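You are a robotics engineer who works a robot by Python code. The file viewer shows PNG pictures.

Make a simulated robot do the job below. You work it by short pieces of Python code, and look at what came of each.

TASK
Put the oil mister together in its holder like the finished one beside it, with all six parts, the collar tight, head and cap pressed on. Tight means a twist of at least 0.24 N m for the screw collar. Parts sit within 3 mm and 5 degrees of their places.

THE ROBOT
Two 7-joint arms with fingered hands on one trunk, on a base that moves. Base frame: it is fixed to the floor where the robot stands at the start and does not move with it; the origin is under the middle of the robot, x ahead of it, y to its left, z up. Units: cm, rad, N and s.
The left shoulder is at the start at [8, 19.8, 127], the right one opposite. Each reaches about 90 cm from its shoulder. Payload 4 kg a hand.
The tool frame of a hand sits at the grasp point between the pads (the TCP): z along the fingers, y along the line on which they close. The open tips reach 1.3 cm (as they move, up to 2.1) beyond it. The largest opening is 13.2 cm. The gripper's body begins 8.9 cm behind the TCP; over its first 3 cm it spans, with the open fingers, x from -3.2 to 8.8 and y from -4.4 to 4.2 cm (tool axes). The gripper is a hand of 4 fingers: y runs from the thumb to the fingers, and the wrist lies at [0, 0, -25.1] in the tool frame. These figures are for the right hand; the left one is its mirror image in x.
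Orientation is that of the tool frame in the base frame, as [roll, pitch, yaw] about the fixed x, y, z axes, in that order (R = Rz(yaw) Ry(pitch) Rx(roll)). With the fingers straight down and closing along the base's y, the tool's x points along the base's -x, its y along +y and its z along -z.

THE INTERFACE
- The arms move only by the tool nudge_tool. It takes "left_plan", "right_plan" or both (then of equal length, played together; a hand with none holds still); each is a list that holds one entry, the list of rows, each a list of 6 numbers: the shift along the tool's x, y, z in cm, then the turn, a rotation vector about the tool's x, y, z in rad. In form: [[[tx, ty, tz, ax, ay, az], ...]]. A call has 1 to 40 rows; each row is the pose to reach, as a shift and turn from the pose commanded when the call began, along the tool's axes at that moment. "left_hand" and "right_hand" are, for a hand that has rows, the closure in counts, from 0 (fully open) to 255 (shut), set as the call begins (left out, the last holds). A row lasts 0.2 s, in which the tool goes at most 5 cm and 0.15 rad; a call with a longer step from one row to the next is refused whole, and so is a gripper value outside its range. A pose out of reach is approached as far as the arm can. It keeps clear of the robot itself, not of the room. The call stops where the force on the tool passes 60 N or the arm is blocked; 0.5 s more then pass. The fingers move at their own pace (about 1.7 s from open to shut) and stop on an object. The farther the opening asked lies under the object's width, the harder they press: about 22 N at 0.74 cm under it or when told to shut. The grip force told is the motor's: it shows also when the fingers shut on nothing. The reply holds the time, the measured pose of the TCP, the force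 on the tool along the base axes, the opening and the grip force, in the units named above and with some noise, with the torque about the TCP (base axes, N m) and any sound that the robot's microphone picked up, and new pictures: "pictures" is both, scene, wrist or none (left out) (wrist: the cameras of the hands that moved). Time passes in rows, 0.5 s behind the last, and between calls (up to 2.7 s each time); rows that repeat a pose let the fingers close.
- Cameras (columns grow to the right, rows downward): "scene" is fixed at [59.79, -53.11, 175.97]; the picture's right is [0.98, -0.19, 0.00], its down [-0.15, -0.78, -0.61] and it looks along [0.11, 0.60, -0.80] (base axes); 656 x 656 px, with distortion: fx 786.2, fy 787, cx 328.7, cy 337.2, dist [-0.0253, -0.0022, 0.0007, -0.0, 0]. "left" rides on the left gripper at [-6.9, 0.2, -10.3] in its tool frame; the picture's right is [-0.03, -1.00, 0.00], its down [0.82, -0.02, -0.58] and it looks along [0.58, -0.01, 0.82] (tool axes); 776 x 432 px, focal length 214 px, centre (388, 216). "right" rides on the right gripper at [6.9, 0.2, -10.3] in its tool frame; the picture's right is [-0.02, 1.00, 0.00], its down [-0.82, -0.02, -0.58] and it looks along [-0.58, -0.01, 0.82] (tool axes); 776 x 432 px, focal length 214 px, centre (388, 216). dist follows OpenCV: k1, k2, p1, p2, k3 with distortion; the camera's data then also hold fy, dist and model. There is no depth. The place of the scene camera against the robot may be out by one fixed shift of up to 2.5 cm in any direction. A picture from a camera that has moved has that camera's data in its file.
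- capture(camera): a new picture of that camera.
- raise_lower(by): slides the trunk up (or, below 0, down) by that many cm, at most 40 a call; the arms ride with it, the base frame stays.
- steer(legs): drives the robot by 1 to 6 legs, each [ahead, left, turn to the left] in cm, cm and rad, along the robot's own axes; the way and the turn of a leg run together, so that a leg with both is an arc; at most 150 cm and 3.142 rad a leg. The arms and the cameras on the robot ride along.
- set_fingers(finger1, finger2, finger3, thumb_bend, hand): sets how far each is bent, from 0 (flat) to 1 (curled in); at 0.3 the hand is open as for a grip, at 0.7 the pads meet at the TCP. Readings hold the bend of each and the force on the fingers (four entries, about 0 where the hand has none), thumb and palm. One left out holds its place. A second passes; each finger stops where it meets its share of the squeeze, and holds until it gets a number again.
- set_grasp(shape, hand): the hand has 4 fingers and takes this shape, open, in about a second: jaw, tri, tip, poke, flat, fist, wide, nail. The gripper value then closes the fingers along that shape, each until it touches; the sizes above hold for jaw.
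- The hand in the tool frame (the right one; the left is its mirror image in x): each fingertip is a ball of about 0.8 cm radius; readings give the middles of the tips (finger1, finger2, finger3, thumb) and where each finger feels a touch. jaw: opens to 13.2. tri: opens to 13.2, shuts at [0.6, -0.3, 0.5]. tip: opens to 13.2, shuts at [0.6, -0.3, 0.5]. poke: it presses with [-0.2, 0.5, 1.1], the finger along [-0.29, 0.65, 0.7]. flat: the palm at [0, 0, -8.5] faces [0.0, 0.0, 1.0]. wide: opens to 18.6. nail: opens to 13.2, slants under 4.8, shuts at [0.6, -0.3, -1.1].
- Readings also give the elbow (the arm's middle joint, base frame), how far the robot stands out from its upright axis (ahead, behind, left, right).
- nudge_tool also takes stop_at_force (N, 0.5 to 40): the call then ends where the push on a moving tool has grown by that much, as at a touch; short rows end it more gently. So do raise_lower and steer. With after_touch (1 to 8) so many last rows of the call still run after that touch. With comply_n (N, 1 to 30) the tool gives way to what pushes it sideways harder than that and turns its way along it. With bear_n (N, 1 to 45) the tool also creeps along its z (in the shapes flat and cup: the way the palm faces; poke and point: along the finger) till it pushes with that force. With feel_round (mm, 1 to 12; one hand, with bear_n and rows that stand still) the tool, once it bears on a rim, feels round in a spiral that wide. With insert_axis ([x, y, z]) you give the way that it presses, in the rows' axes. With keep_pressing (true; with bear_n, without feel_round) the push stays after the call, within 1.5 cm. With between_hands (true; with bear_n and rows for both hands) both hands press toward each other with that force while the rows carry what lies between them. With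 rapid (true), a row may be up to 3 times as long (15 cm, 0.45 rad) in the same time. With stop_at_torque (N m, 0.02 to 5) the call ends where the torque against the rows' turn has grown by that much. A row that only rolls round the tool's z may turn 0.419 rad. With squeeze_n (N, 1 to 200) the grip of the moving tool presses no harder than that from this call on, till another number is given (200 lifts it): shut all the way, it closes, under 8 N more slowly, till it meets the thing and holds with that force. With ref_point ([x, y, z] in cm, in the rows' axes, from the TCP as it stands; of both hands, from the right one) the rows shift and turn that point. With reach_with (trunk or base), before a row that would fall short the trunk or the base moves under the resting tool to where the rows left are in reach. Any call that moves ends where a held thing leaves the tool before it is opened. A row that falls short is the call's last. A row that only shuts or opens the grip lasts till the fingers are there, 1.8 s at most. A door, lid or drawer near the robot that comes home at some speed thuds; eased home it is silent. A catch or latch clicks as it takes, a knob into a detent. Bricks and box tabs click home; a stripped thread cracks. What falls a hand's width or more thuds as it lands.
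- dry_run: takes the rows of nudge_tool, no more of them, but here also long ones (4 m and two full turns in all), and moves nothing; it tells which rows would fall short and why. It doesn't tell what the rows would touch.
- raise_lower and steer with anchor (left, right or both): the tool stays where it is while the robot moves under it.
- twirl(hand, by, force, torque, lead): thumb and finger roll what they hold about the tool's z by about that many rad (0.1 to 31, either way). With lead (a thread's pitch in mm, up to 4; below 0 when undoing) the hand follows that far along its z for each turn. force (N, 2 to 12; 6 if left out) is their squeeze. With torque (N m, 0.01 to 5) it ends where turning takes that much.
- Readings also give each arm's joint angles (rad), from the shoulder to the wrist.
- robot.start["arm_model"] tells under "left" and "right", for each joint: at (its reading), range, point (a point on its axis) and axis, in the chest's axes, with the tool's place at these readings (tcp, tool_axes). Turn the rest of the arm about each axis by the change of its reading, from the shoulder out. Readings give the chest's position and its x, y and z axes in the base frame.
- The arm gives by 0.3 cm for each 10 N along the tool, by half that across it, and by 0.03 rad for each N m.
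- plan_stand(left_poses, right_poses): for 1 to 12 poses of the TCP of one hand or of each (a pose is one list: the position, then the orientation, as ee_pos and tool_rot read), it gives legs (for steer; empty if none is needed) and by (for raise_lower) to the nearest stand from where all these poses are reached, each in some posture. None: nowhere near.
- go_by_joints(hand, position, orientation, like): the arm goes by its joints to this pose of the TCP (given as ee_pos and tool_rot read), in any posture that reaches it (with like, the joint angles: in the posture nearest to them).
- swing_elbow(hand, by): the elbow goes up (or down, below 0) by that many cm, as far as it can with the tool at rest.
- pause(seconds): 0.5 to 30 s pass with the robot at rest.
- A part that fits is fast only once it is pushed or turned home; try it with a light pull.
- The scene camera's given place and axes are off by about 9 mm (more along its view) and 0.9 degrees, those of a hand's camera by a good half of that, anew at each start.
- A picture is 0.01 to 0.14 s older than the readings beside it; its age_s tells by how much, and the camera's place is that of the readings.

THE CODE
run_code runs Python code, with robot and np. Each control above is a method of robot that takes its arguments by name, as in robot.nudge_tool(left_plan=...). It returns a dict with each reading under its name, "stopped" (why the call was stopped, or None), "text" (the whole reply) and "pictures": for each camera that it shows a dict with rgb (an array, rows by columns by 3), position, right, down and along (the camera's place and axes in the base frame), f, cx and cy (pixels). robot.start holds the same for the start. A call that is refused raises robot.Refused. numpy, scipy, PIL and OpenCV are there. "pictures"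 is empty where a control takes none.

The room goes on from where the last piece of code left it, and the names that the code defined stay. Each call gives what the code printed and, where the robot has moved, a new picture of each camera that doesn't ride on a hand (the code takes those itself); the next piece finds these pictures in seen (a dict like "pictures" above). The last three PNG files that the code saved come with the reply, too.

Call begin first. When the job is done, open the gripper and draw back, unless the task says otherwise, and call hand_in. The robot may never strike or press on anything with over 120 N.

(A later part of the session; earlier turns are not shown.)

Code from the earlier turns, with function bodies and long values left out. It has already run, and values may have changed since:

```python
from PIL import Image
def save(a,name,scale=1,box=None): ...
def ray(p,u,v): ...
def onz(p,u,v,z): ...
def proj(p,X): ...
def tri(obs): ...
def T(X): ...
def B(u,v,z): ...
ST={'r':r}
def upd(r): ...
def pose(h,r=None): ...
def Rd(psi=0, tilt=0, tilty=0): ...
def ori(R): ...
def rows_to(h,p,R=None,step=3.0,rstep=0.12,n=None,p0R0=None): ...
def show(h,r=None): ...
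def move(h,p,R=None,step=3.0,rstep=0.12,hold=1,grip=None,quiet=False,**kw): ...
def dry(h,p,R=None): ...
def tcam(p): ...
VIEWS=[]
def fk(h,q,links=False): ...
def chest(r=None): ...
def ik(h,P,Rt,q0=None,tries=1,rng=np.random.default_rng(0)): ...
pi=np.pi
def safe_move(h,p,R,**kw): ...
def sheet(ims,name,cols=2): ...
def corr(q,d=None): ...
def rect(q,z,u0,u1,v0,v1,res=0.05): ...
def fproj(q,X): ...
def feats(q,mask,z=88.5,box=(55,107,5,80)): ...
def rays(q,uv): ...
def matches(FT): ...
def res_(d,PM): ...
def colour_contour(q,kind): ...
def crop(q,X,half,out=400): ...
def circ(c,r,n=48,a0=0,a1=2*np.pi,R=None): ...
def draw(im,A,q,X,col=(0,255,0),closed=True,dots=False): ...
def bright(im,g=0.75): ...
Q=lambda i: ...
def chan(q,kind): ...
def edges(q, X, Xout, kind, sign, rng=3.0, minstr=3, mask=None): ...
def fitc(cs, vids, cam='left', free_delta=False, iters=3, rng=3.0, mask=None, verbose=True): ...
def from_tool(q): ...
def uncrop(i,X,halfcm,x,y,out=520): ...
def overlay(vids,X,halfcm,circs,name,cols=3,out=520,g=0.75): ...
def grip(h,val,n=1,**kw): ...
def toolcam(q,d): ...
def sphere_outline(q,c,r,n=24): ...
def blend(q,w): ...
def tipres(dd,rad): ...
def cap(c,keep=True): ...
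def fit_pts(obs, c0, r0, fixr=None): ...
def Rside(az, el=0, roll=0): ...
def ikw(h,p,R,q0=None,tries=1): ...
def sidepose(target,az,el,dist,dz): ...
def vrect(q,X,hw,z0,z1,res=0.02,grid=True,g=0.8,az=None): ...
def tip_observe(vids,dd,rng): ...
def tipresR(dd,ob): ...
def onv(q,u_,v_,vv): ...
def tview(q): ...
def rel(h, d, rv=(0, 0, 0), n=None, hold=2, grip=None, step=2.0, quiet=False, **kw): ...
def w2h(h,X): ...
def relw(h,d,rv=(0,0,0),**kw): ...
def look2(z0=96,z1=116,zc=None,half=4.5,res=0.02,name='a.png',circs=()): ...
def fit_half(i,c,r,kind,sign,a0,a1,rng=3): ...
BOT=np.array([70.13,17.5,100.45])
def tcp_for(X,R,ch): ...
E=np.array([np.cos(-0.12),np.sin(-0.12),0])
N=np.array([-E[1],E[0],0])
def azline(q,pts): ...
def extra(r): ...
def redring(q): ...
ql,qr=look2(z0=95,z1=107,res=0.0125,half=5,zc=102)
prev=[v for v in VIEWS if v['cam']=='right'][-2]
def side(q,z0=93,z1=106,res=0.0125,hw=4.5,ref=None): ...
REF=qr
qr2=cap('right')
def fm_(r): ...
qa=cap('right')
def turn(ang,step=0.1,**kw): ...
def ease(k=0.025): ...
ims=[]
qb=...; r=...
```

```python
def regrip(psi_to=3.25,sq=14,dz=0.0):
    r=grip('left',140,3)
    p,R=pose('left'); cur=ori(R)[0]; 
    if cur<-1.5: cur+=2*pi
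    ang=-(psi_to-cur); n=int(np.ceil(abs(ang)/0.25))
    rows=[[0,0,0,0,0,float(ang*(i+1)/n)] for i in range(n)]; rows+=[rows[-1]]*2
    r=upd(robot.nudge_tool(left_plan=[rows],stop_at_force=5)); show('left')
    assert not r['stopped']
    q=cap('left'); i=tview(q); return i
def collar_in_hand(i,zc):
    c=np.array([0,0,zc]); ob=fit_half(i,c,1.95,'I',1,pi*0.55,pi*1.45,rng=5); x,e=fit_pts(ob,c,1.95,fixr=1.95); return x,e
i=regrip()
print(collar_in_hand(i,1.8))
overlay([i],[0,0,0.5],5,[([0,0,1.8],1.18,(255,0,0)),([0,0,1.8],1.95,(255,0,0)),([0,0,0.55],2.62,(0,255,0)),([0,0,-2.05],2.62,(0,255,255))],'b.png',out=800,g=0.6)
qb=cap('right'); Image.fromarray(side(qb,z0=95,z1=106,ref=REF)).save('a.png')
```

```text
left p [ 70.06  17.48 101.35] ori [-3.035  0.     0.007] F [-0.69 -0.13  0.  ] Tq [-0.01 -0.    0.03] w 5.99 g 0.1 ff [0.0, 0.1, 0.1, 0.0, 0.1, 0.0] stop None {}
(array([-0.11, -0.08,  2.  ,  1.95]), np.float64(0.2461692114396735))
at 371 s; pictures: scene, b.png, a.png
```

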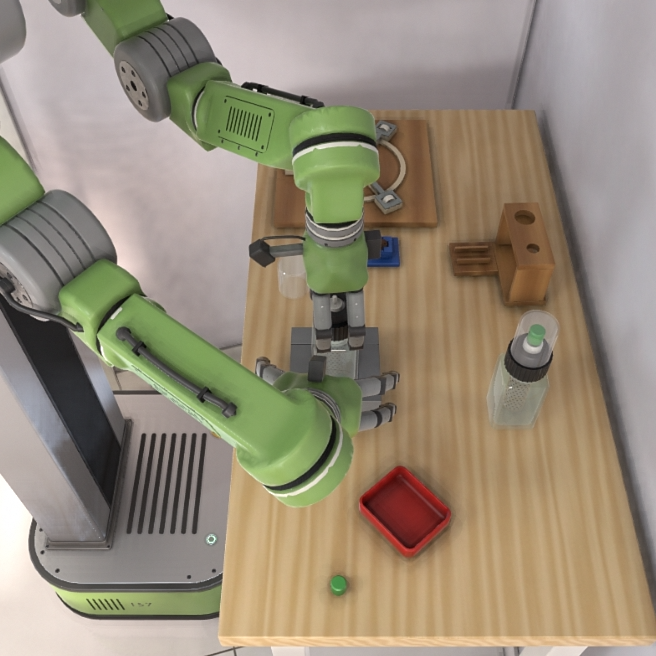

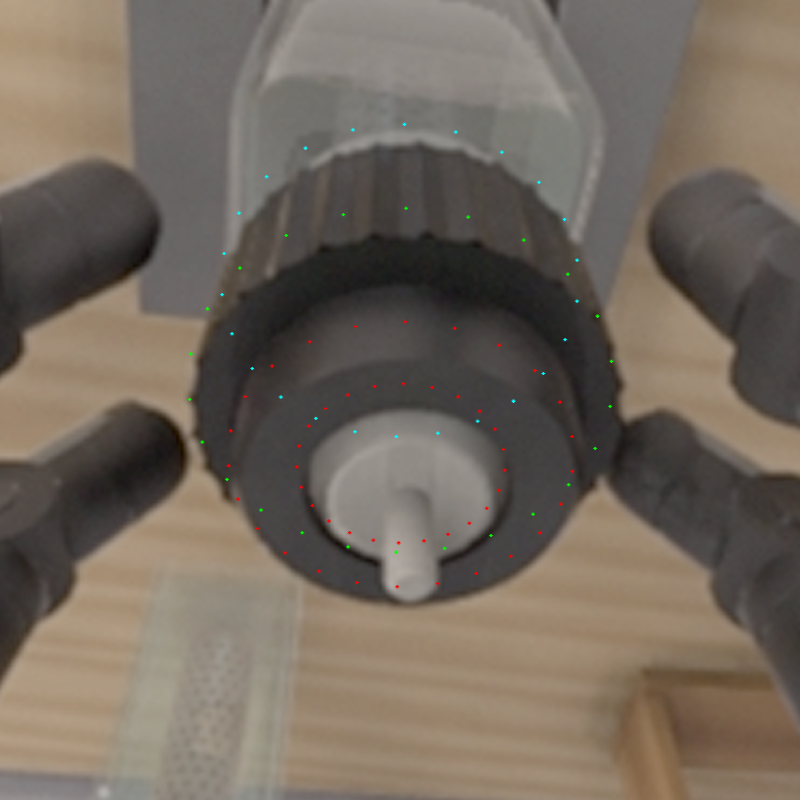

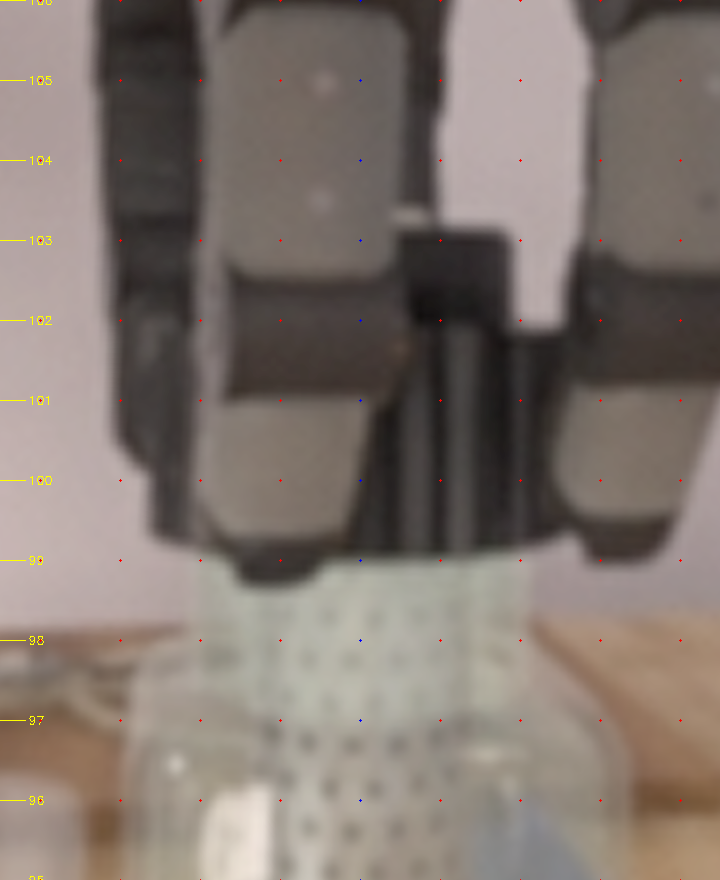

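```python
rel('left',[-0.2,-0.08,0.2],quiet=True)
r=grip('left',255,8,squeeze_n=14); r=upd(robot.pause(seconds=0.8)); show('left'); print(r['left_fingertips'],fm_(r))
ims=[]
for k in range(4):
    r=turn(0.88,bear_n=4,stop_at_torque=0.2)
    qb=cap('right'); ims.append(side(qb,z0=95,z1=106,res=0.0225))
    if r['stopped']: break
    ease()
sheet(ims,'a.png',len(ims))
```

```text
left p [ 70.27  17.61 101.38] ori [-3.035  0.     0.007] F [-0.61 -0.01 -0.2 ] Tq [-0.04  0.02  0.03] w 3.57 g 9.8 ff [8.7, 7.9, 8.3, 0.1, 7.9, 0.1] stop None {}
[[-1.78, 2.65, 0.57], [1.85, 2.46, 0.58], [1.8, -2.52, 0.5], [-1.93, -2.53, 0.48]] [-0.11 -0.09  0.07]
left p [ 70.33  17.56 101.29] ori [ 2.377 -0.003  0.   ] F [-1.02 -0.5   4.3 ] Tq [ 0.03 -0.04  0.05] w 3.62 g 13.7 ff [13.8, 12.8, 13.0, 0.0, 12.2, 0.0] stop None {}
["left joints allow a turn about the tool's z of: [4.014, -2.618]", 'trunk travel left (down, up): [-84.2, -0.2]']
ease [-0.39 -1.88  3.43] -> [0.71 0.45 5.42]
left p [ 70.23  17.45 101.06] ori [ 1.493 -0.002 -0.002] F [-0.94 -2.52  4.1 ] Tq [-0.01 -0.    0.02] w 3.61 g 14.0 ff [13.9, 13.0, 13.7, 0.0, 12.5, 0.1] stop None {}
["left joints allow a turn about the tool's z of: [3.142, -3.491]", 'trunk travel left (down, up): [-84.2, -0.2]']
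ease [-0.17 -1.89  3.4 ] -> [-0.51 -0.23  3.86]
left p [ 70.23  17.41 101.02] ori [ 0.612 -0.003 -0.001] F [-1.66  1.21  4.4 ] Tq [-0.02  0.02  0.07] w 3.64 g 14.2 ff [14.6, 14.0, 13.6, 0.0, 13.0, 0.0] stop None {}
["left joints allow a turn about the tool's z of: [2.269, -4.363]", 'trunk travel left (down, up): [-84.2, -0.2]']
ease [-2.15  1.24  4.44] -> [-1.37  0.25  4.22]
left p [ 70.12  17.43 101.17] ori [-0.265 -0.    -0.005] F [-1.21  0.48  5.1 ] Tq [ 0.   -0.01  0.04] w 3.56 g 13.9 ff [14.0, 14.5, 13.7, 0.0, 14.9, 0.0] stop None {}
["left joints allow a turn about the tool's z of: [1.396, -5.236]", 'trunk travel left (down, up): [-84.2, -0.2]']
ease [-0.01  0.78  4.12] -> [-0.01  0.78  4.12]
at 392 s; pictures: scene, a.png
```

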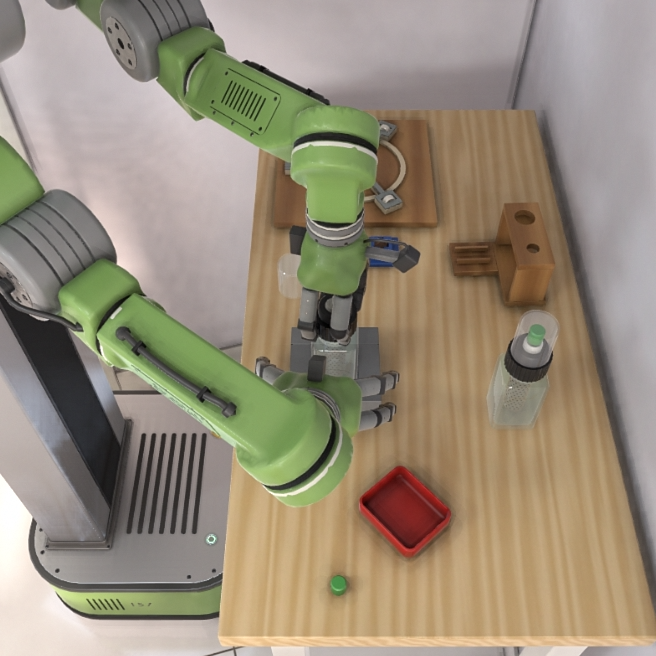

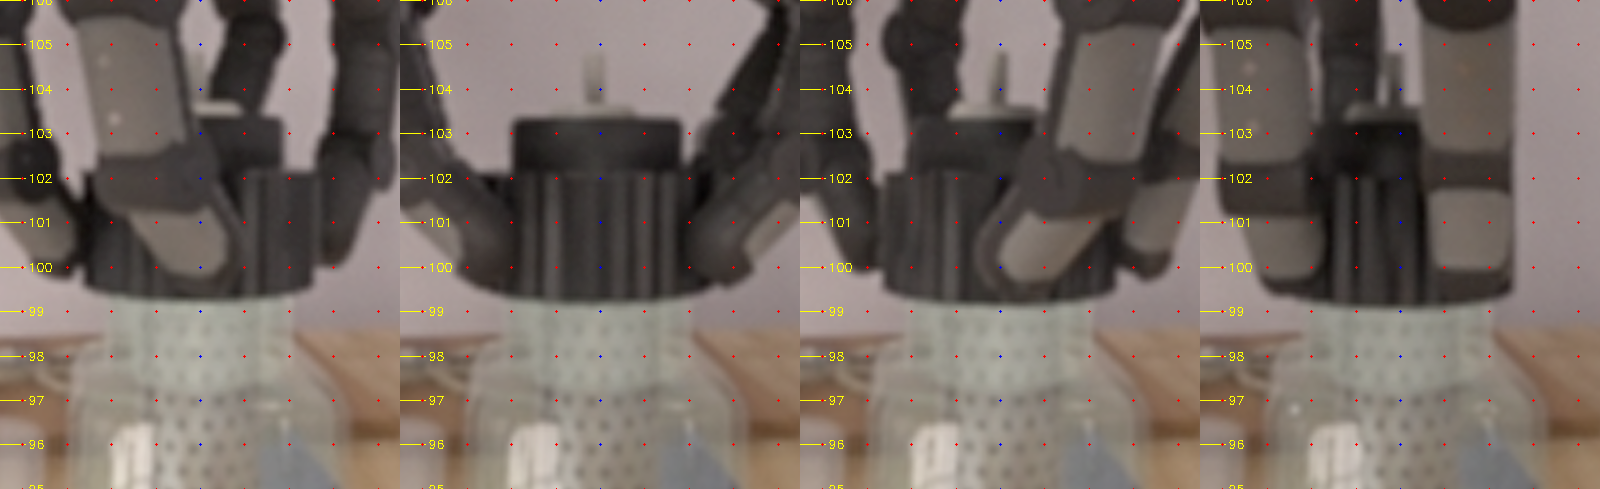

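```python
def recentre():
    i=regrip()
    c=np.array([0,0,1.9]); x=np.r_[c,0]
    for rg in (6,2):
        ob=fit_half(i,x[:3],1.9,'I',1,pi*0.6,pi*1.4,rng=rg)+fit_half(i,x[:3]-[0,0,1.25],2.62,'I',1,pi*0.42,pi*0.58,rng=rg)[:0]
        x,e=fit_pts(ob,x[:3],1.9,fixr=1.9)
    print('collar in hand',x,e)
    overlay([i],[0,0,0.5],5,[(x[:3],1.18,(255,0,0)),(x[:3],1.9,(255,0,0)),(x[:3]-[0,0,1.25],2.62,(0,255,0))],'b.png',out=700,g=0.6)
    return x[:3]
x=recentre()
```

```text
left p [ 70.21  17.44 101.01] ori [-3.038  0.    -0.003] F [ 0.24  0.86 -0.2 ] Tq [ 0.01 -0.03  0.03] w 5.91 g 0.1 ff [0.0, 0.0, 0.0, 0.0, 0.1, 0.0] stop None {}
collar in hand [-0.28 -0.03  2.07  1.9 ] 0.10103565657561647
at 400 s; pictures: scene, b.png
```

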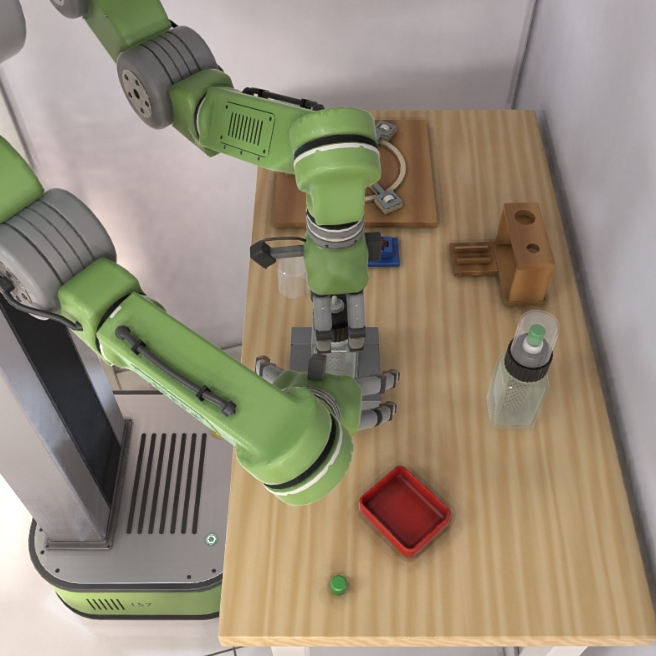

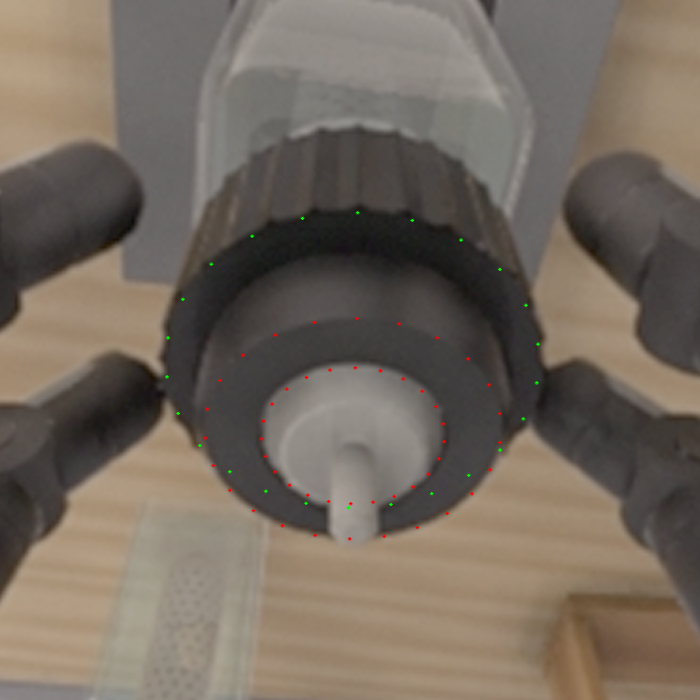

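```python
def stroke(sq=16):
    r=grip('left',255,8,squeeze_n=sq); r=upd(robot.pause(seconds=0.8)); show('left'); print(fm_(r))
    ims=[]
    for k in range(4):
        r=turn(0.88,step=0.07,bear_n=4,stop_at_torque=0.17)
        qb=cap('right'); ims.append(side(qb,z0=95,z1=106,res=0.0225))
        if r['stopped']: break
        ease()
    sheet(ims,'a.png',len(ims)); return r
rel('left',[-0.17,-0.03,0.2],quiet=True)
r=stroke()
```

```text
left p [ 70.19  17.59 101.05] ori [-3.037 -0.002 -0.003] F [-0.94 -0.38 -0.1 ] Tq [-0.03  0.04 -0.01] w 3.57 g 16.1 ff [13.8, 14.5, 12.5, 0.0, 14.4, 0.1] stop None {}
[-0.09  0.02 -0.01]
left p [ 70.36  17.47 101.02] ori [ 2.369 -0.004 -0.001] F [-1.21 -1.15  4.2 ] Tq [0.02 0.02 0.05] w 3.58 g 15.5 ff [15.0, 16.2, 13.2, 0.0, 15.5, 0.1] stop None {}
["left joints allow a turn about the tool's z of: [4.014, -2.618]", 'trunk travel left (down, up): [-84.3, -0.3]']
ease [-1.24 -0.55  4.19] -> [-1.11 -1.02  4.52]
left p [ 70.28  17.58 101.  ] ori [ 1.483 -0.001  0.   ] F [-0.21 -1.57  5.  ] Tq [0.02 0.01 0.04] w 3.55 g 15.9 ff [15.7, 17.9, 15.0, 0.1, 16.3, 0.0] stop None {}
["left joints allow a turn about the tool's z of: [3.142, -3.491]", 'trunk travel left (down, up): [-84.3, -0.3]']
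ease [-0.99 -1.64  5.27] -> [-1.23 -1.8   5.12]
left p [ 70.23  17.6  100.97] ori [ 0.607 -0.005 -0.   ] F [-1.74 -1.55  4.4 ] Tq [ 0.02  0.   -0.02] w 3.55 g 15.9 ff [15.7, 18.1, 15.7, 0.0, 16.6, 0.1] stop None {}
["left joints allow a turn about the tool's z of: [2.269, -4.363]", 'trunk travel left (down, up): [-84.3, -0.3]']
ease [-2.07 -1.54  3.73] -> [-1.29  0.5   3.63]
left p [ 69.98  17.45 100.9 ] ori [-0.277 -0.001  0.003] F [-1.74  1.09  3.6 ] Tq [ 0.   -0.01  0.02] w 3.57 g 16.5 ff [16.3, 19.2, 17.1, 0.0, 18.9, 0.1] stop None {}
["left joints allow a turn about the tool's z of: [1.396, -5.236]", 'trunk travel left (down, up): [-84.3, -0.3]']
ease [-1.77  1.45  3.55] -> [-1.65  0.47  3.89]
at 426 s; pictures: scene, a.png
```

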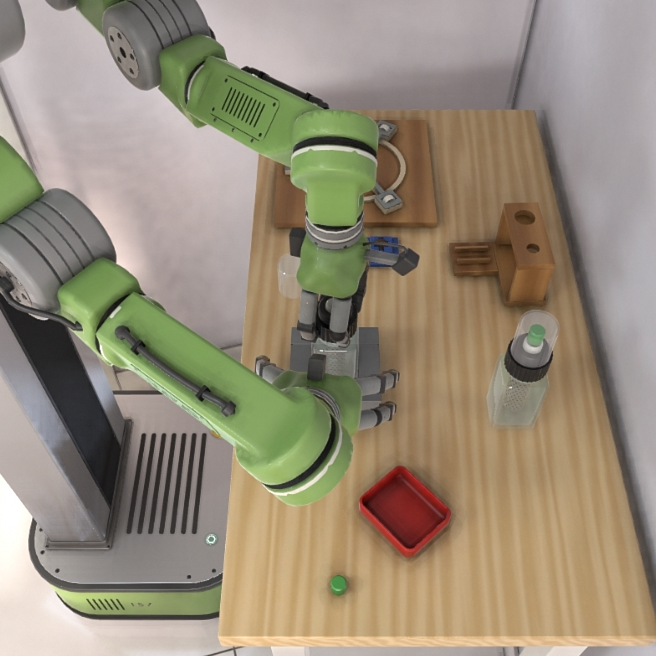

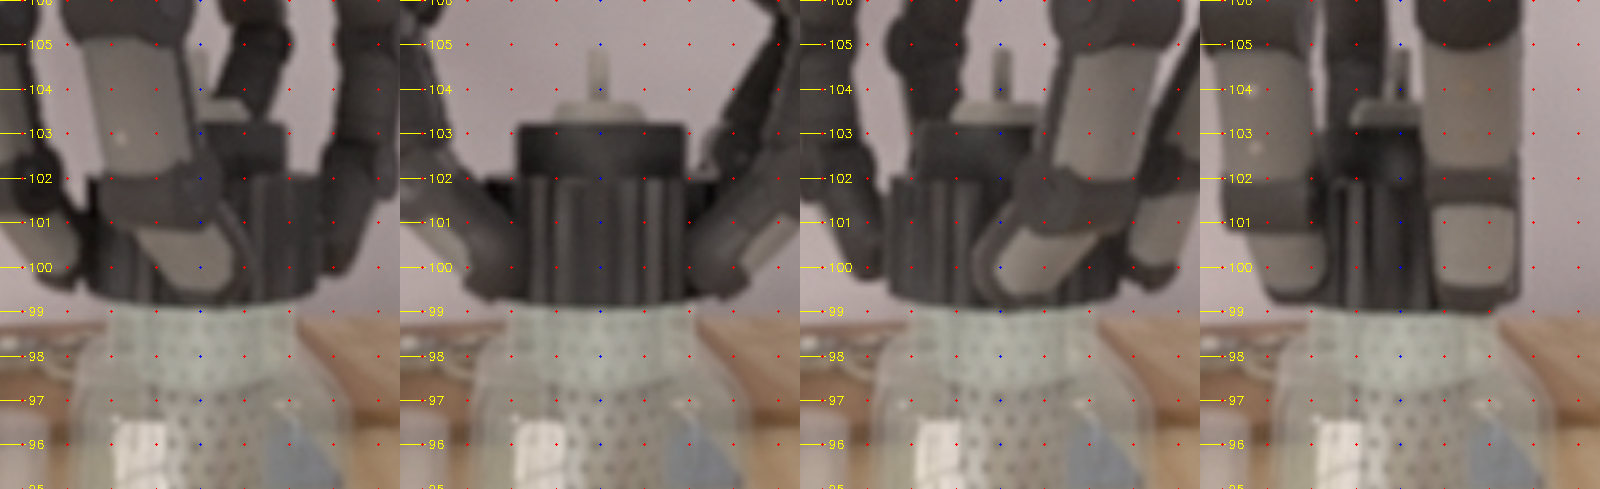

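```python
show('right')
x=recentre()
d_=np.array([np.clip(x[0]+0.1,-0.3,0.3),np.clip(x[1],-0.3,0.3),0.3]); print(d_)
rel('left',d_,quiet=True)
r=stroke()
```

```text
right p [ 69.12   8.2  100.58] ori [1.446 0.086 0.693] F [-0.1  -0.53  0.3 ] Tq [-0.01  0.03 -0.01] w 13.13 g 0.1 ff [0.0, 0.1, 0.0, 0.0, 0.0, 0.1] stop None {}
left p [ 70.15  17.38 100.63] ori [-3.031 -0.005  0.007] F [ 0.63 -0.08  0.3 ] Tq [-0.03 -0.02 -0.01] w 5.98 g 0.0 ff [0.0, 0.0, 0.1, 0.0, 0.0, 0.0] stop None {}
collar in hand [2.43 0.05 4.05 1.9 ] 0.5887807314184517
[0.3  0.05 0.3 ]
left p [ 69.79  17.43 101.02] ori [-3.035 -0.004  0.003] F [-0.08  0.39 -0.5 ] Tq [ 0.03 -0.03 -0.02] w 3.55 g 10.5 ff [8.3, 9.5, 8.9, 0.0, 7.9, 0.0] stop None {}
[-0.31  0.23  0.12]
left p [ 69.82  17.44 100.96] ori [2.38  0.003 0.005] F [-2.05  3.78  3.5 ] Tq [0.16 0.   0.04] w 3.51 g 15.6 ff [13.0, 14.4, 14.6, 0.0, 14.4, 0.0] stop None {}
["left joints allow a turn about the tool's z of: [4.014, -2.618]", 'trunk travel left (down, up): [-84.3, -0.3]']
ease [-1.5   3.3   3.87] -> [-1.31  3.25  3.48]
left p [ 69.89  17.53 100.93] ori [1.494 0.008 0.008] F [1.96 4.65 4.3 ] Tq [ 0.13 -0.09  0.04] w 3.5 g 16.0 ff [13.7, 15.2, 16.7, 0.1, 17.7, 0.0] stop None {}
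["left joints allow a turn about the tool's z of: [3.142, -3.491]", 'trunk travel left (down, up): [-84.3, -0.3]']
ease [1.17 4.16 4.2 ] -> [1.36 2.98 5.46]
left p [ 70.06  17.72 100.72] ori [0.613 0.007 0.007] F [3.22 2.86 2.6 ] Tq [ 0.06 -0.16  0.07] w 3.44 g 16.0 ff [13.9, 16.3, 16.4, 0.0, 18.0, 0.0] stop None {}
["left joints allow a turn about the tool's z of: [2.269, -4.363]", 'trunk travel left (down, up): [-84.3, -0.3]']
ease [3.56 2.63 3.13] -> [3.12 1.96 4.2 ]
left p [ 70.21  17.45 100.76] ori [-0.266  0.006 -0.005] F [ 5.21 -0.63  2.6 ] Tq [-0.03 -0.22  0.04] w 3.43 g 15.7 ff [14.4, 16.7, 17.1, 0.0, 18.6, 0.1] stop None {}
["left joints allow a turn about the tool's z of: [1.396, -5.236]", 'trunk travel left (down, up): [-84.3, -0.3]']
ease [ 4.51 -1.12  3.54] -> [ 3.31 -0.17  3.25]
at 458 s; pictures: scene, b.png, a.png
```

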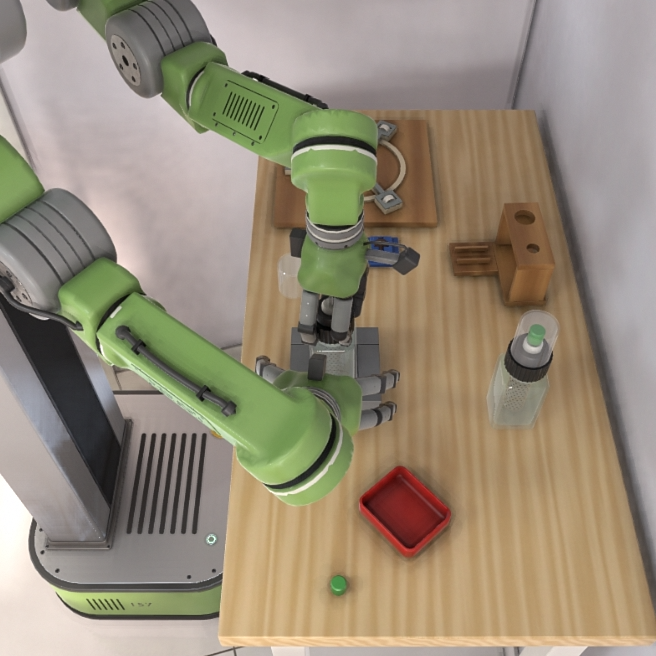

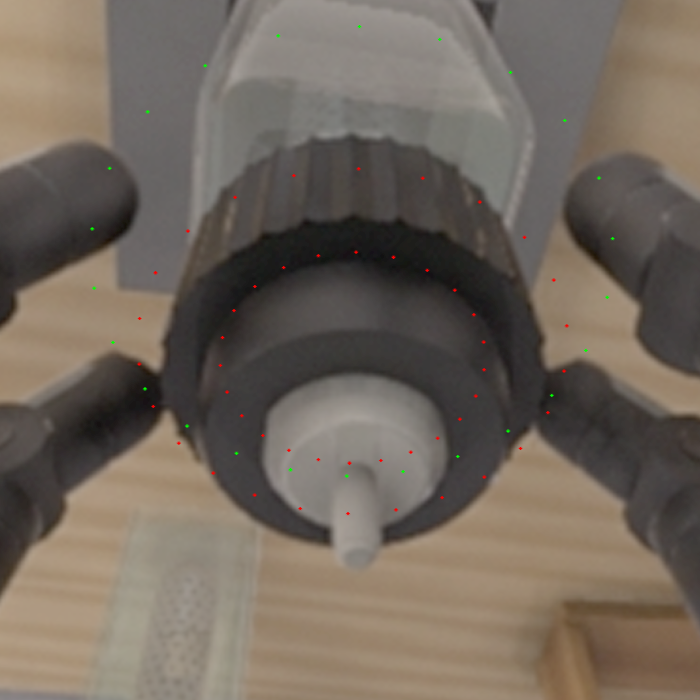

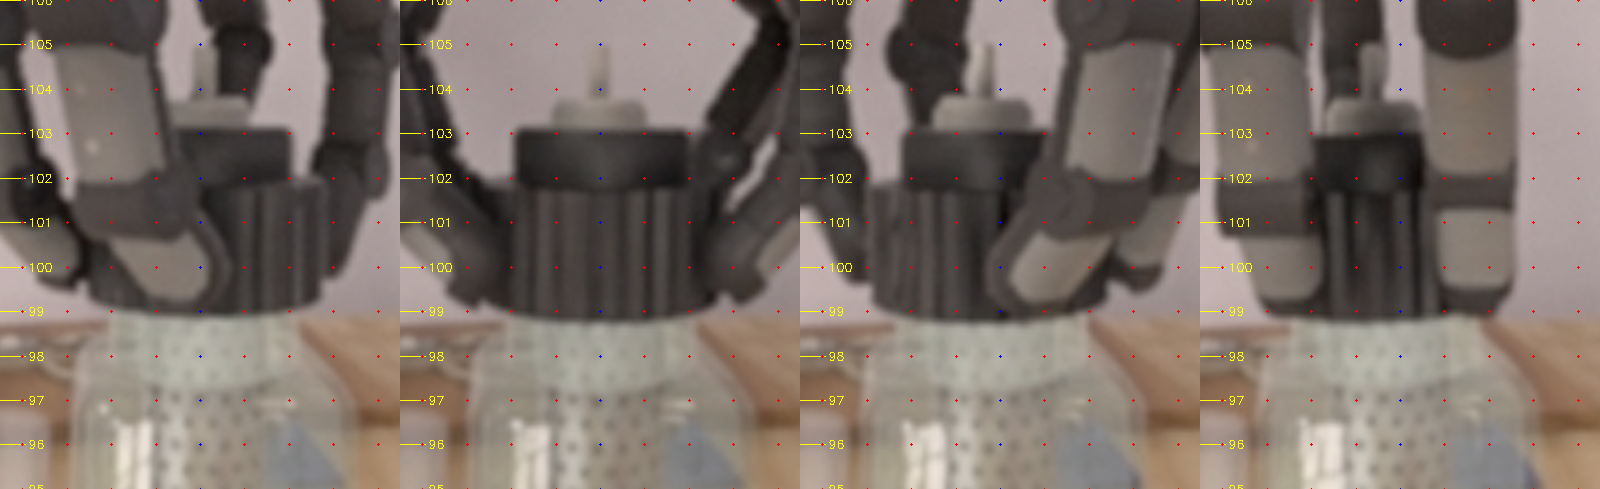

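```python
i=regrip()
p,R=pose('left'); c=w2h('left',np.r_[BOT[:2]+[0.05,0],102.95]); print(c)
overlay([i],[0,0,0.5],5,[(c,1.18,(255,0,0)),(c,1.9,(255,0,0)),(c-[0,0,1.25],2.62,(0,255,0)),(c-[0,0,3.85],2.62,(0,255,255)),(c+[0,0,2.0],0.24,(255,255,0))],'b.png',out=900,g=0.6)
qb=cap('right'); Image.fromarray(side(qb,z0=86,z1=106,res=0.02,hw=8)).save('a.png')
```

```text
left p [ 70.    17.67 100.41] ori [-3.032 -0.001  0.003] F [ 0.68 -0.38 -0.7 ] Tq [-0.02  0.01 -0.01] w 6.03 g 0.0 ff [0.0, 0.0, 0.0, 0.0, 0.0, 0.0] stop None {}
[-0.16  0.18  2.54]
at 465 s; pictures: scene, b.png, a.png
```

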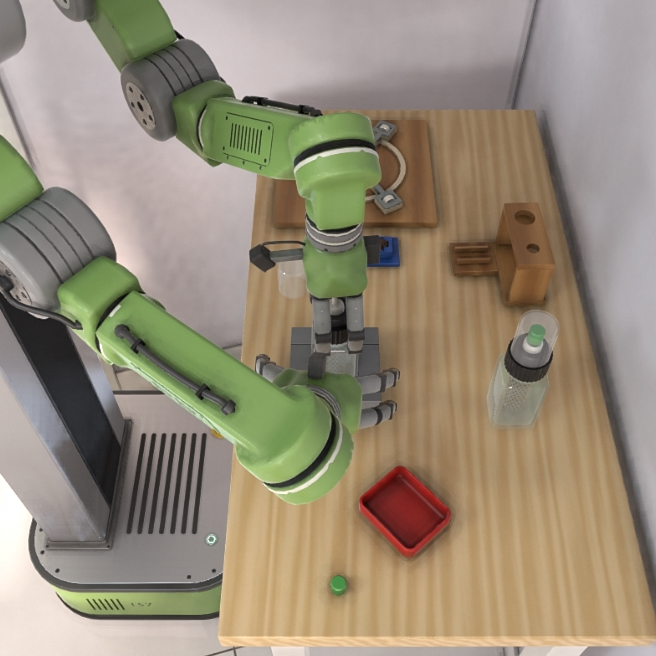

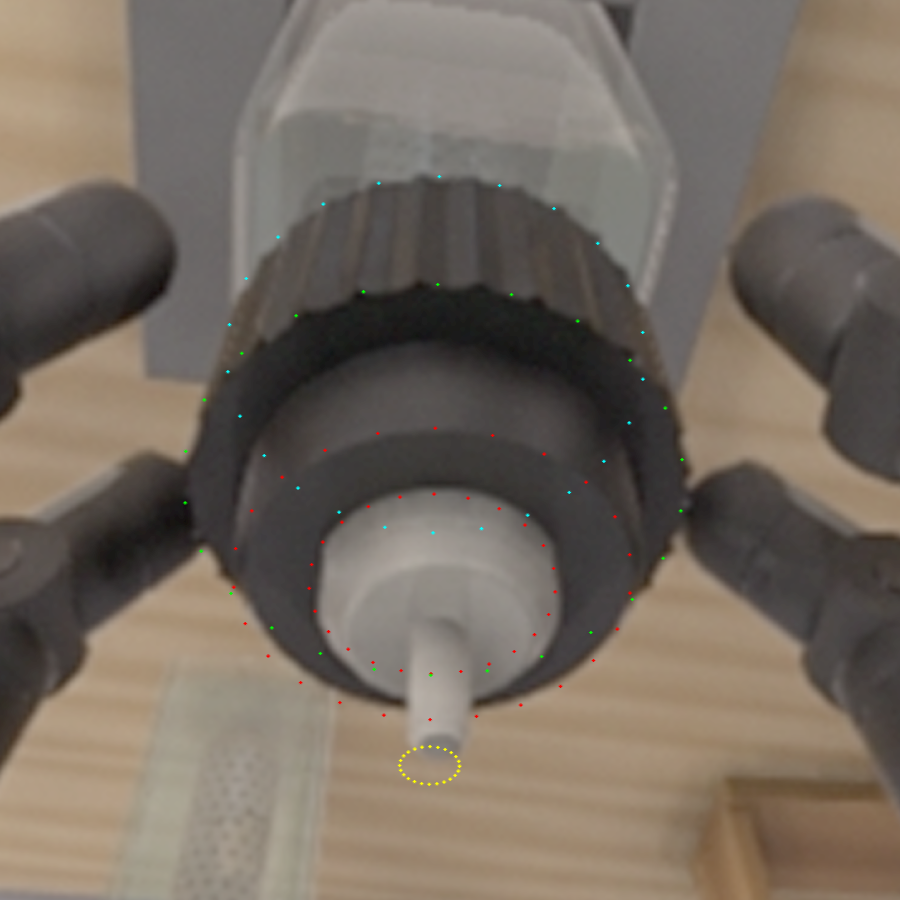

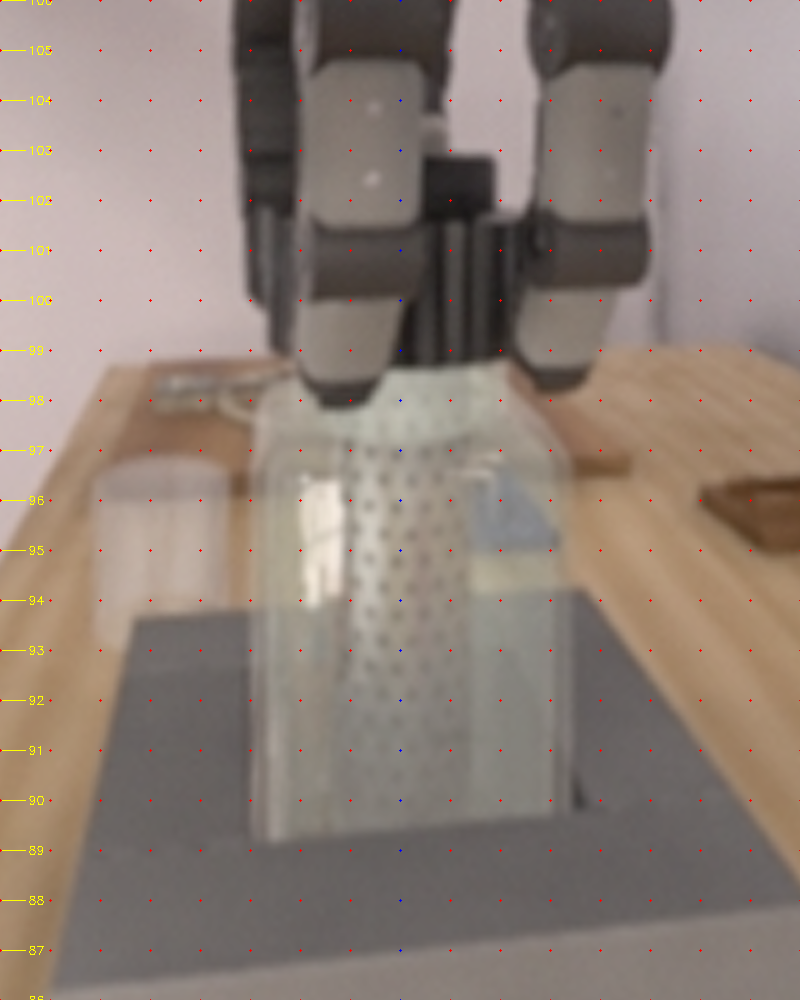

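```python
rel('left',[-0.17,0.12,0.55],quiet=True)
r=grip('left',255,8,squeeze_n=22); r=upd(robot.pause(seconds=1.5)); show('left'); print(fm_(r),r['left_fingertips'])
for k in range(5):
    r=turn(0.7,step=0.04,bear_n=4,stop_at_torque=0.15)
    if r['stopped'] or T(r['left_wrist_torque'])[2]>0.14: break
    ease()
qb=cap('right'); Image.fromarray(side(qb,z0=86,z1=106,res=0.02,hw=8)).save('a.png')
```

```text
left p [ 70.15  17.43 100.94] ori [-3.032 -0.001  0.003] F [ 0.18  0.14 -0.2 ] Tq [-0.    0.01  0.01] w 3.5 g 15.8 ff [13.8, 13.3, 12.9, 0.1, 14.2, 0.1] stop None {}
[-0.07  0.03 -0.03] [[-1.8, 2.5, 0.55], [1.8, 2.52, 0.53], [1.81, -2.48, 0.52], [-1.91, -2.49, 0.49]]
left p [ 70.14  17.4  100.82] ori [2.547 0.002 0.005] F [-1.46  0.74  4.3 ] Tq [0.   0.04 0.03] w 3.57 g 22.6 ff [21.2, 19.9, 19.6, 0.0, 22.5, 0.0] stop None {}
["left joints allow a turn about the tool's z of: [4.189, -2.443]", 'trunk travel left (down, up): [-84.3, -0.3]']
ease [-0.93  1.17  3.86] -> [0.64 1.   3.34]
left p [ 70.12  17.42 100.78] ori [1.849 0.005 0.003] F [2.03 0.59 3.4 ] Tq [0.04 0.03 0.06] w 3.58 g 21.9 ff [21.8, 20.6, 21.6, 0.0, 22.6, 0.0] stop None {}
["left joints allow a turn about the tool's z of: [3.491, -3.142]", 'trunk travel left (down, up): [-84.3, -0.3]']
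ease [0.61 0.85 3.5 ] -> [-0.47  0.89  3.46]
left p [ 70.12  17.5  100.81] ori [1.151 0.004 0.002] F [0.35 1.39 4.  ] Tq [-0.03 -0.06  0.05] w 3.58 g 22.0 ff [22.7, 21.3, 21.3, 0.1, 22.6, 0.1] stop None {}
["left joints allow a turn about the tool's z of: [2.793, -3.84]", 'trunk travel left (down, up): [-84.3, -0.3]']
ease [0.35 1.55 3.94] -> [-0.62  1.34  3.9 ]
left p [ 70.15  17.51 100.78] ori [ 0.456  0.004 -0.002] F [-0.93  1.15  3.4 ] Tq [0.01 0.   0.08] w 3.55 g 21.9 ff [22.9, 22.2, 21.4, 0.0, 22.1, 0.0] stop None {}
["left joints allow a turn about the tool's z of: [2.094, -4.538]", 'trunk travel left (down, up): [-84.3, -0.3]']
ease [-0.63  1.18  4.03] -> [-0.4   0.88  3.78]
left p [ 70.14  17.5  100.64] ori [-0.254  0.001 -0.003] F [-0.53  1.73  4.5 ] Tq [-0.05 -0.01  0.04] w 3.57 g 21.2 ff [22.7, 23.3, 22.4, 0.0, 24.0, 0.1] stop None {}
["left joints allow a turn about the tool's z of: [1.222, -5.236]", 'trunk travel left (down, up): [-84.3, -0.3]']
ease [-0.54  1.37  4.01] -> [-0.51  1.13  3.89]
at 503 s; pictures: scene, a.png
```

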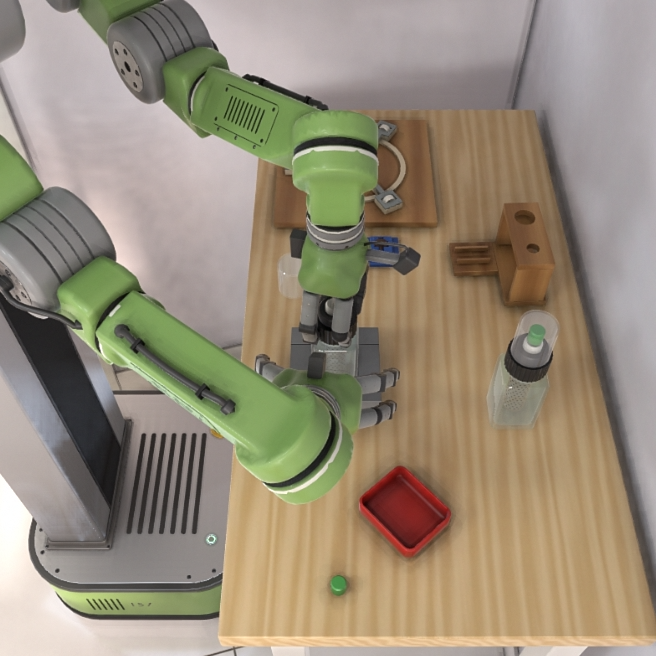

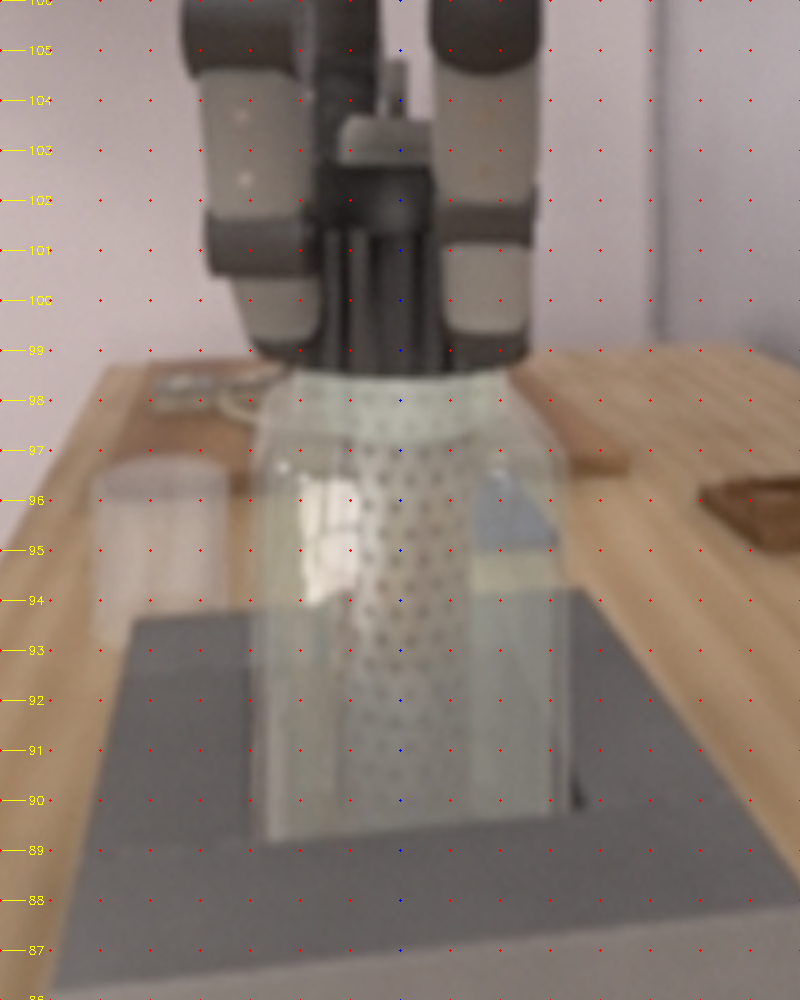

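```python
i=regrip()
p,R=pose('left'); c=w2h('left',np.r_[BOT[:2]+[0.03,0],102.72]); print(c)
overlay([i],[0,0,0.5],5,[(c,1.18,(255,0,0)),(c,1.9,(255,0,0)),(c-[0,0,1.25],2.62,(0,255,0)),(c-[0,0,3.85],2.62,(0,255,255)),(c+[0,0,2.15],0.24,(255,255,0))],'b.png',out=900,g=0.6)
```

```text
left p [ 70.2   17.76 100.51] ori [-3.032 -0.003  0.006] F [-0.55  0.2  -0.2 ] Tq [-0.03  0.04  0.  ] w 5.97 g 0.0 ff [0.0, 0.0, 0.1, 0.0, 0.0, 0.0] stop None {}
[0.08 0.23 2.21]
at 511 s; pictures: scene, b.png
```

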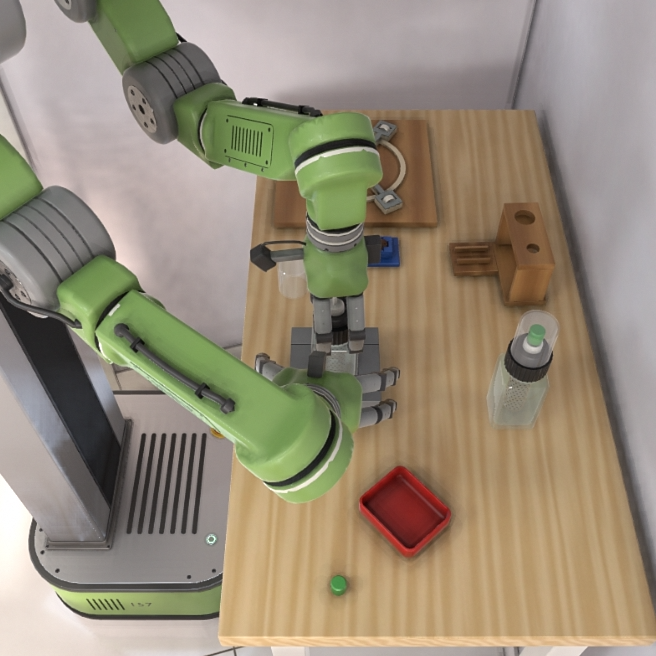

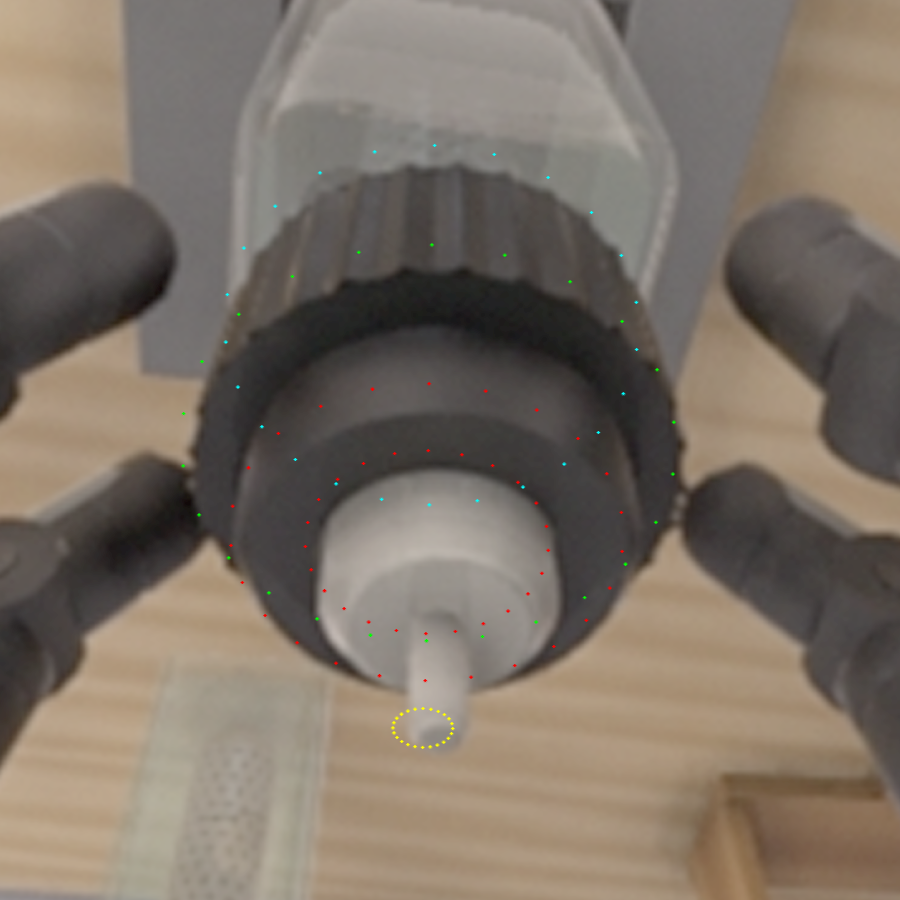

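```python
rel('left',[-0.15,0.12,0.35],quiet=True)
r=grip('left',255,8,squeeze_n=22); r=upd(robot.pause(seconds=2.0)); show('left'); print(fm_(r),r['left_fingertips'])
tot=0
for k in range(5):
    r=turn(0.7,step=0.04,bear_n=4,stop_at_torque=0.15)
    if r['stopped'] or T(r['left_wrist_torque'])[2]>0.14: break
    ease()
qb=cap('right'); Image.fromarray(side(qb,z0=86,z1=106,res=0.02,hw=8)).save('a.png')
```

```text
left p [ 70.36  17.5  100.8 ] ori [-3.031 -0.002  0.005] F [0.  0.  0.1] Tq [-0.01 -0.    0.01] w 3.66 g 15.9 ff [14.9, 12.5, 12.5, 0.1, 12.4, 0.0] stop None {}
[ 0.18 -0.24  0.02] [[-1.79, 2.59, 0.54], [1.85, 2.2, 0.43], [1.89, -2.38, 0.46], [-1.86, -2.49, 0.49]]
left p [ 70.35  17.31 100.7 ] ori [ 2.554 -0.003  0.003] F [-0.64 -1.45  4.  ] Tq [ 0.01 -0.05  0.02] w 3.74 g 22.3 ff [22.4, 19.3, 19.9, 0.1, 21.6, 0.0] stop None {}
["left joints allow a turn about the tool's z of: [4.014, -2.443]", 'trunk travel left (down, up): [-84.3, -0.3]']
ease [-0.45 -1.4   4.2 ] -> [-0.75 -1.36  3.58]
left p [ 70.15  17.37 100.71] ori [ 1.853 -0.003  0.005] F [-1.97 -1.4   3.8 ] Tq [0.02 0.   0.08] w 3.72 g 21.6 ff [23.0, 21.4, 21.9, 0.0, 24.8, 0.0] stop None {}
["left joints allow a turn about the tool's z of: [3.316, -3.142]", 'trunk travel left (down, up): [-84.3, -0.3]']
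ease [-3.15 -1.51  4.13] -> [-1.13 -1.93  3.62]
left p [ 70.1   17.35 100.7 ] ori [ 1.611 -0.005  0.003] F [-2.87 -0.96  2.4 ] Tq [ 0.   -0.01  0.09] w 3.77 g 22.0 ff [23.1, 20.5, 21.5, 0.1, 25.1, 0.1] stop stopped in row 8 (left hand): the torque grew by the amount asked; the commanded pose is now the measured one {}
["left joints allow a turn about the tool's z of: [3.142, -3.316]", 'trunk travel left (down, up): [-84.2, -0.2]', 'stopped in row 8 (left hand): the torque grew by the amount asked; the commanded pose is now the measured one']
at 531 s; pictures: scene, a.png
```

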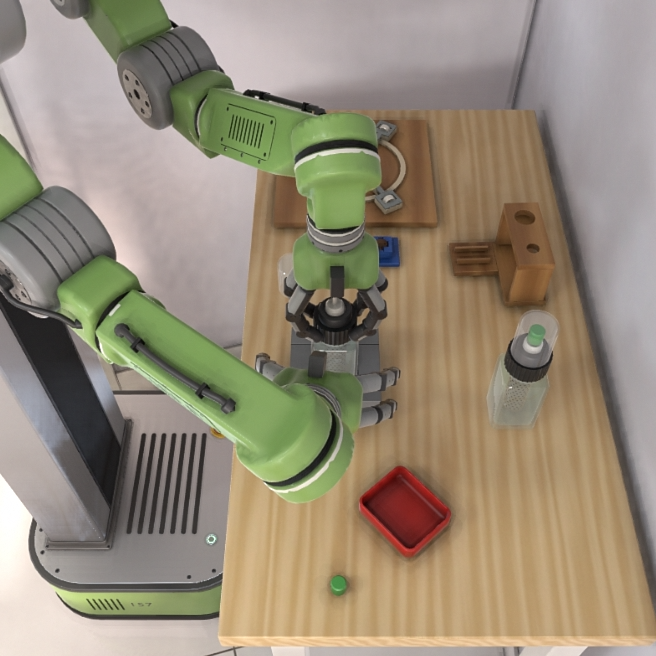

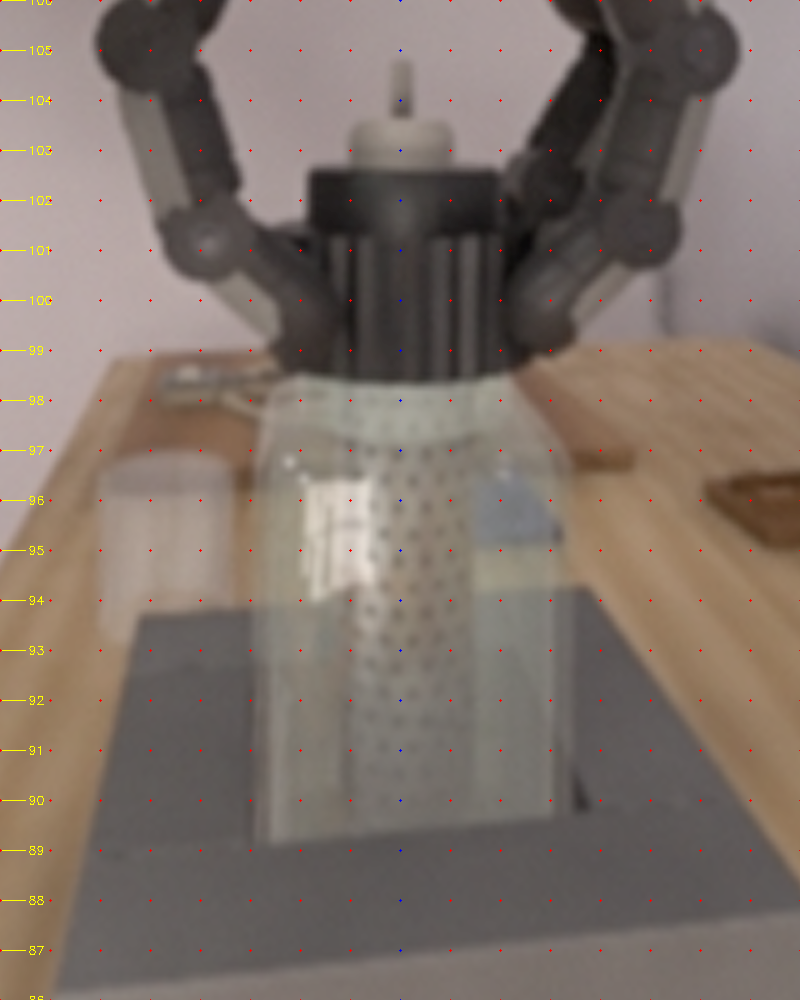

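```python
def tq(n=4):
    v=[]
    for _ in range(n):
        r=upd(robot.pause(seconds=0.5)); v.append(T(r['left_wrist_torque']))
    return np.mean(v,0)
sc0=cap('scene',False); qa=cap('right')
ease(0.02)
for k in range(12):
    r=upd(robot.nudge_tool(left_plan=[[[0,0,0,0,0,0.01],[0,0,0,0,0,0.02],[0,0,0,0,0,0.02]]]))
    ex=[l for l in extra(r) if 'allow' not in l and 'trunk' not in l]
    t=tq(3); print(k,round(ori(pose('left')[1])[0],3),np.array2string(t,precision=3),fm_(ST['r']),ex)
    if t[2]>0.31: break
qb=cap('right'); sheet([side(q_,z0=84,z1=106,res=0.025,hw=10) for q_ in (qa,qb)],'a.png')
```

```text
ease [-1.78 -0.66  1.33] -> [-0.55 -0.24 -0.08]
0 1.599 [-0.039 -0.008  0.207] [-0.67  0.09  0.1 ] []
1 1.577 [-0.056 -0.011  0.253] [-0.91 -0.45  0.3 ] []
2 1.559 [-0.04  -0.055  0.267] [-0.52 -0.19 -0.1 ] []
3 1.543 [-0.046 -0.043  0.303] [-0.59  0.09 -0.09] []
4 1.516 [ 0.015 -0.024  0.3  ] [-1.17 -0.5  -0.06] []
5 1.498 [ 0.009 -0.046  0.31 ] [-0.84 -0.24  0.11] []
at 550 s; pictures: scene, a.png
```

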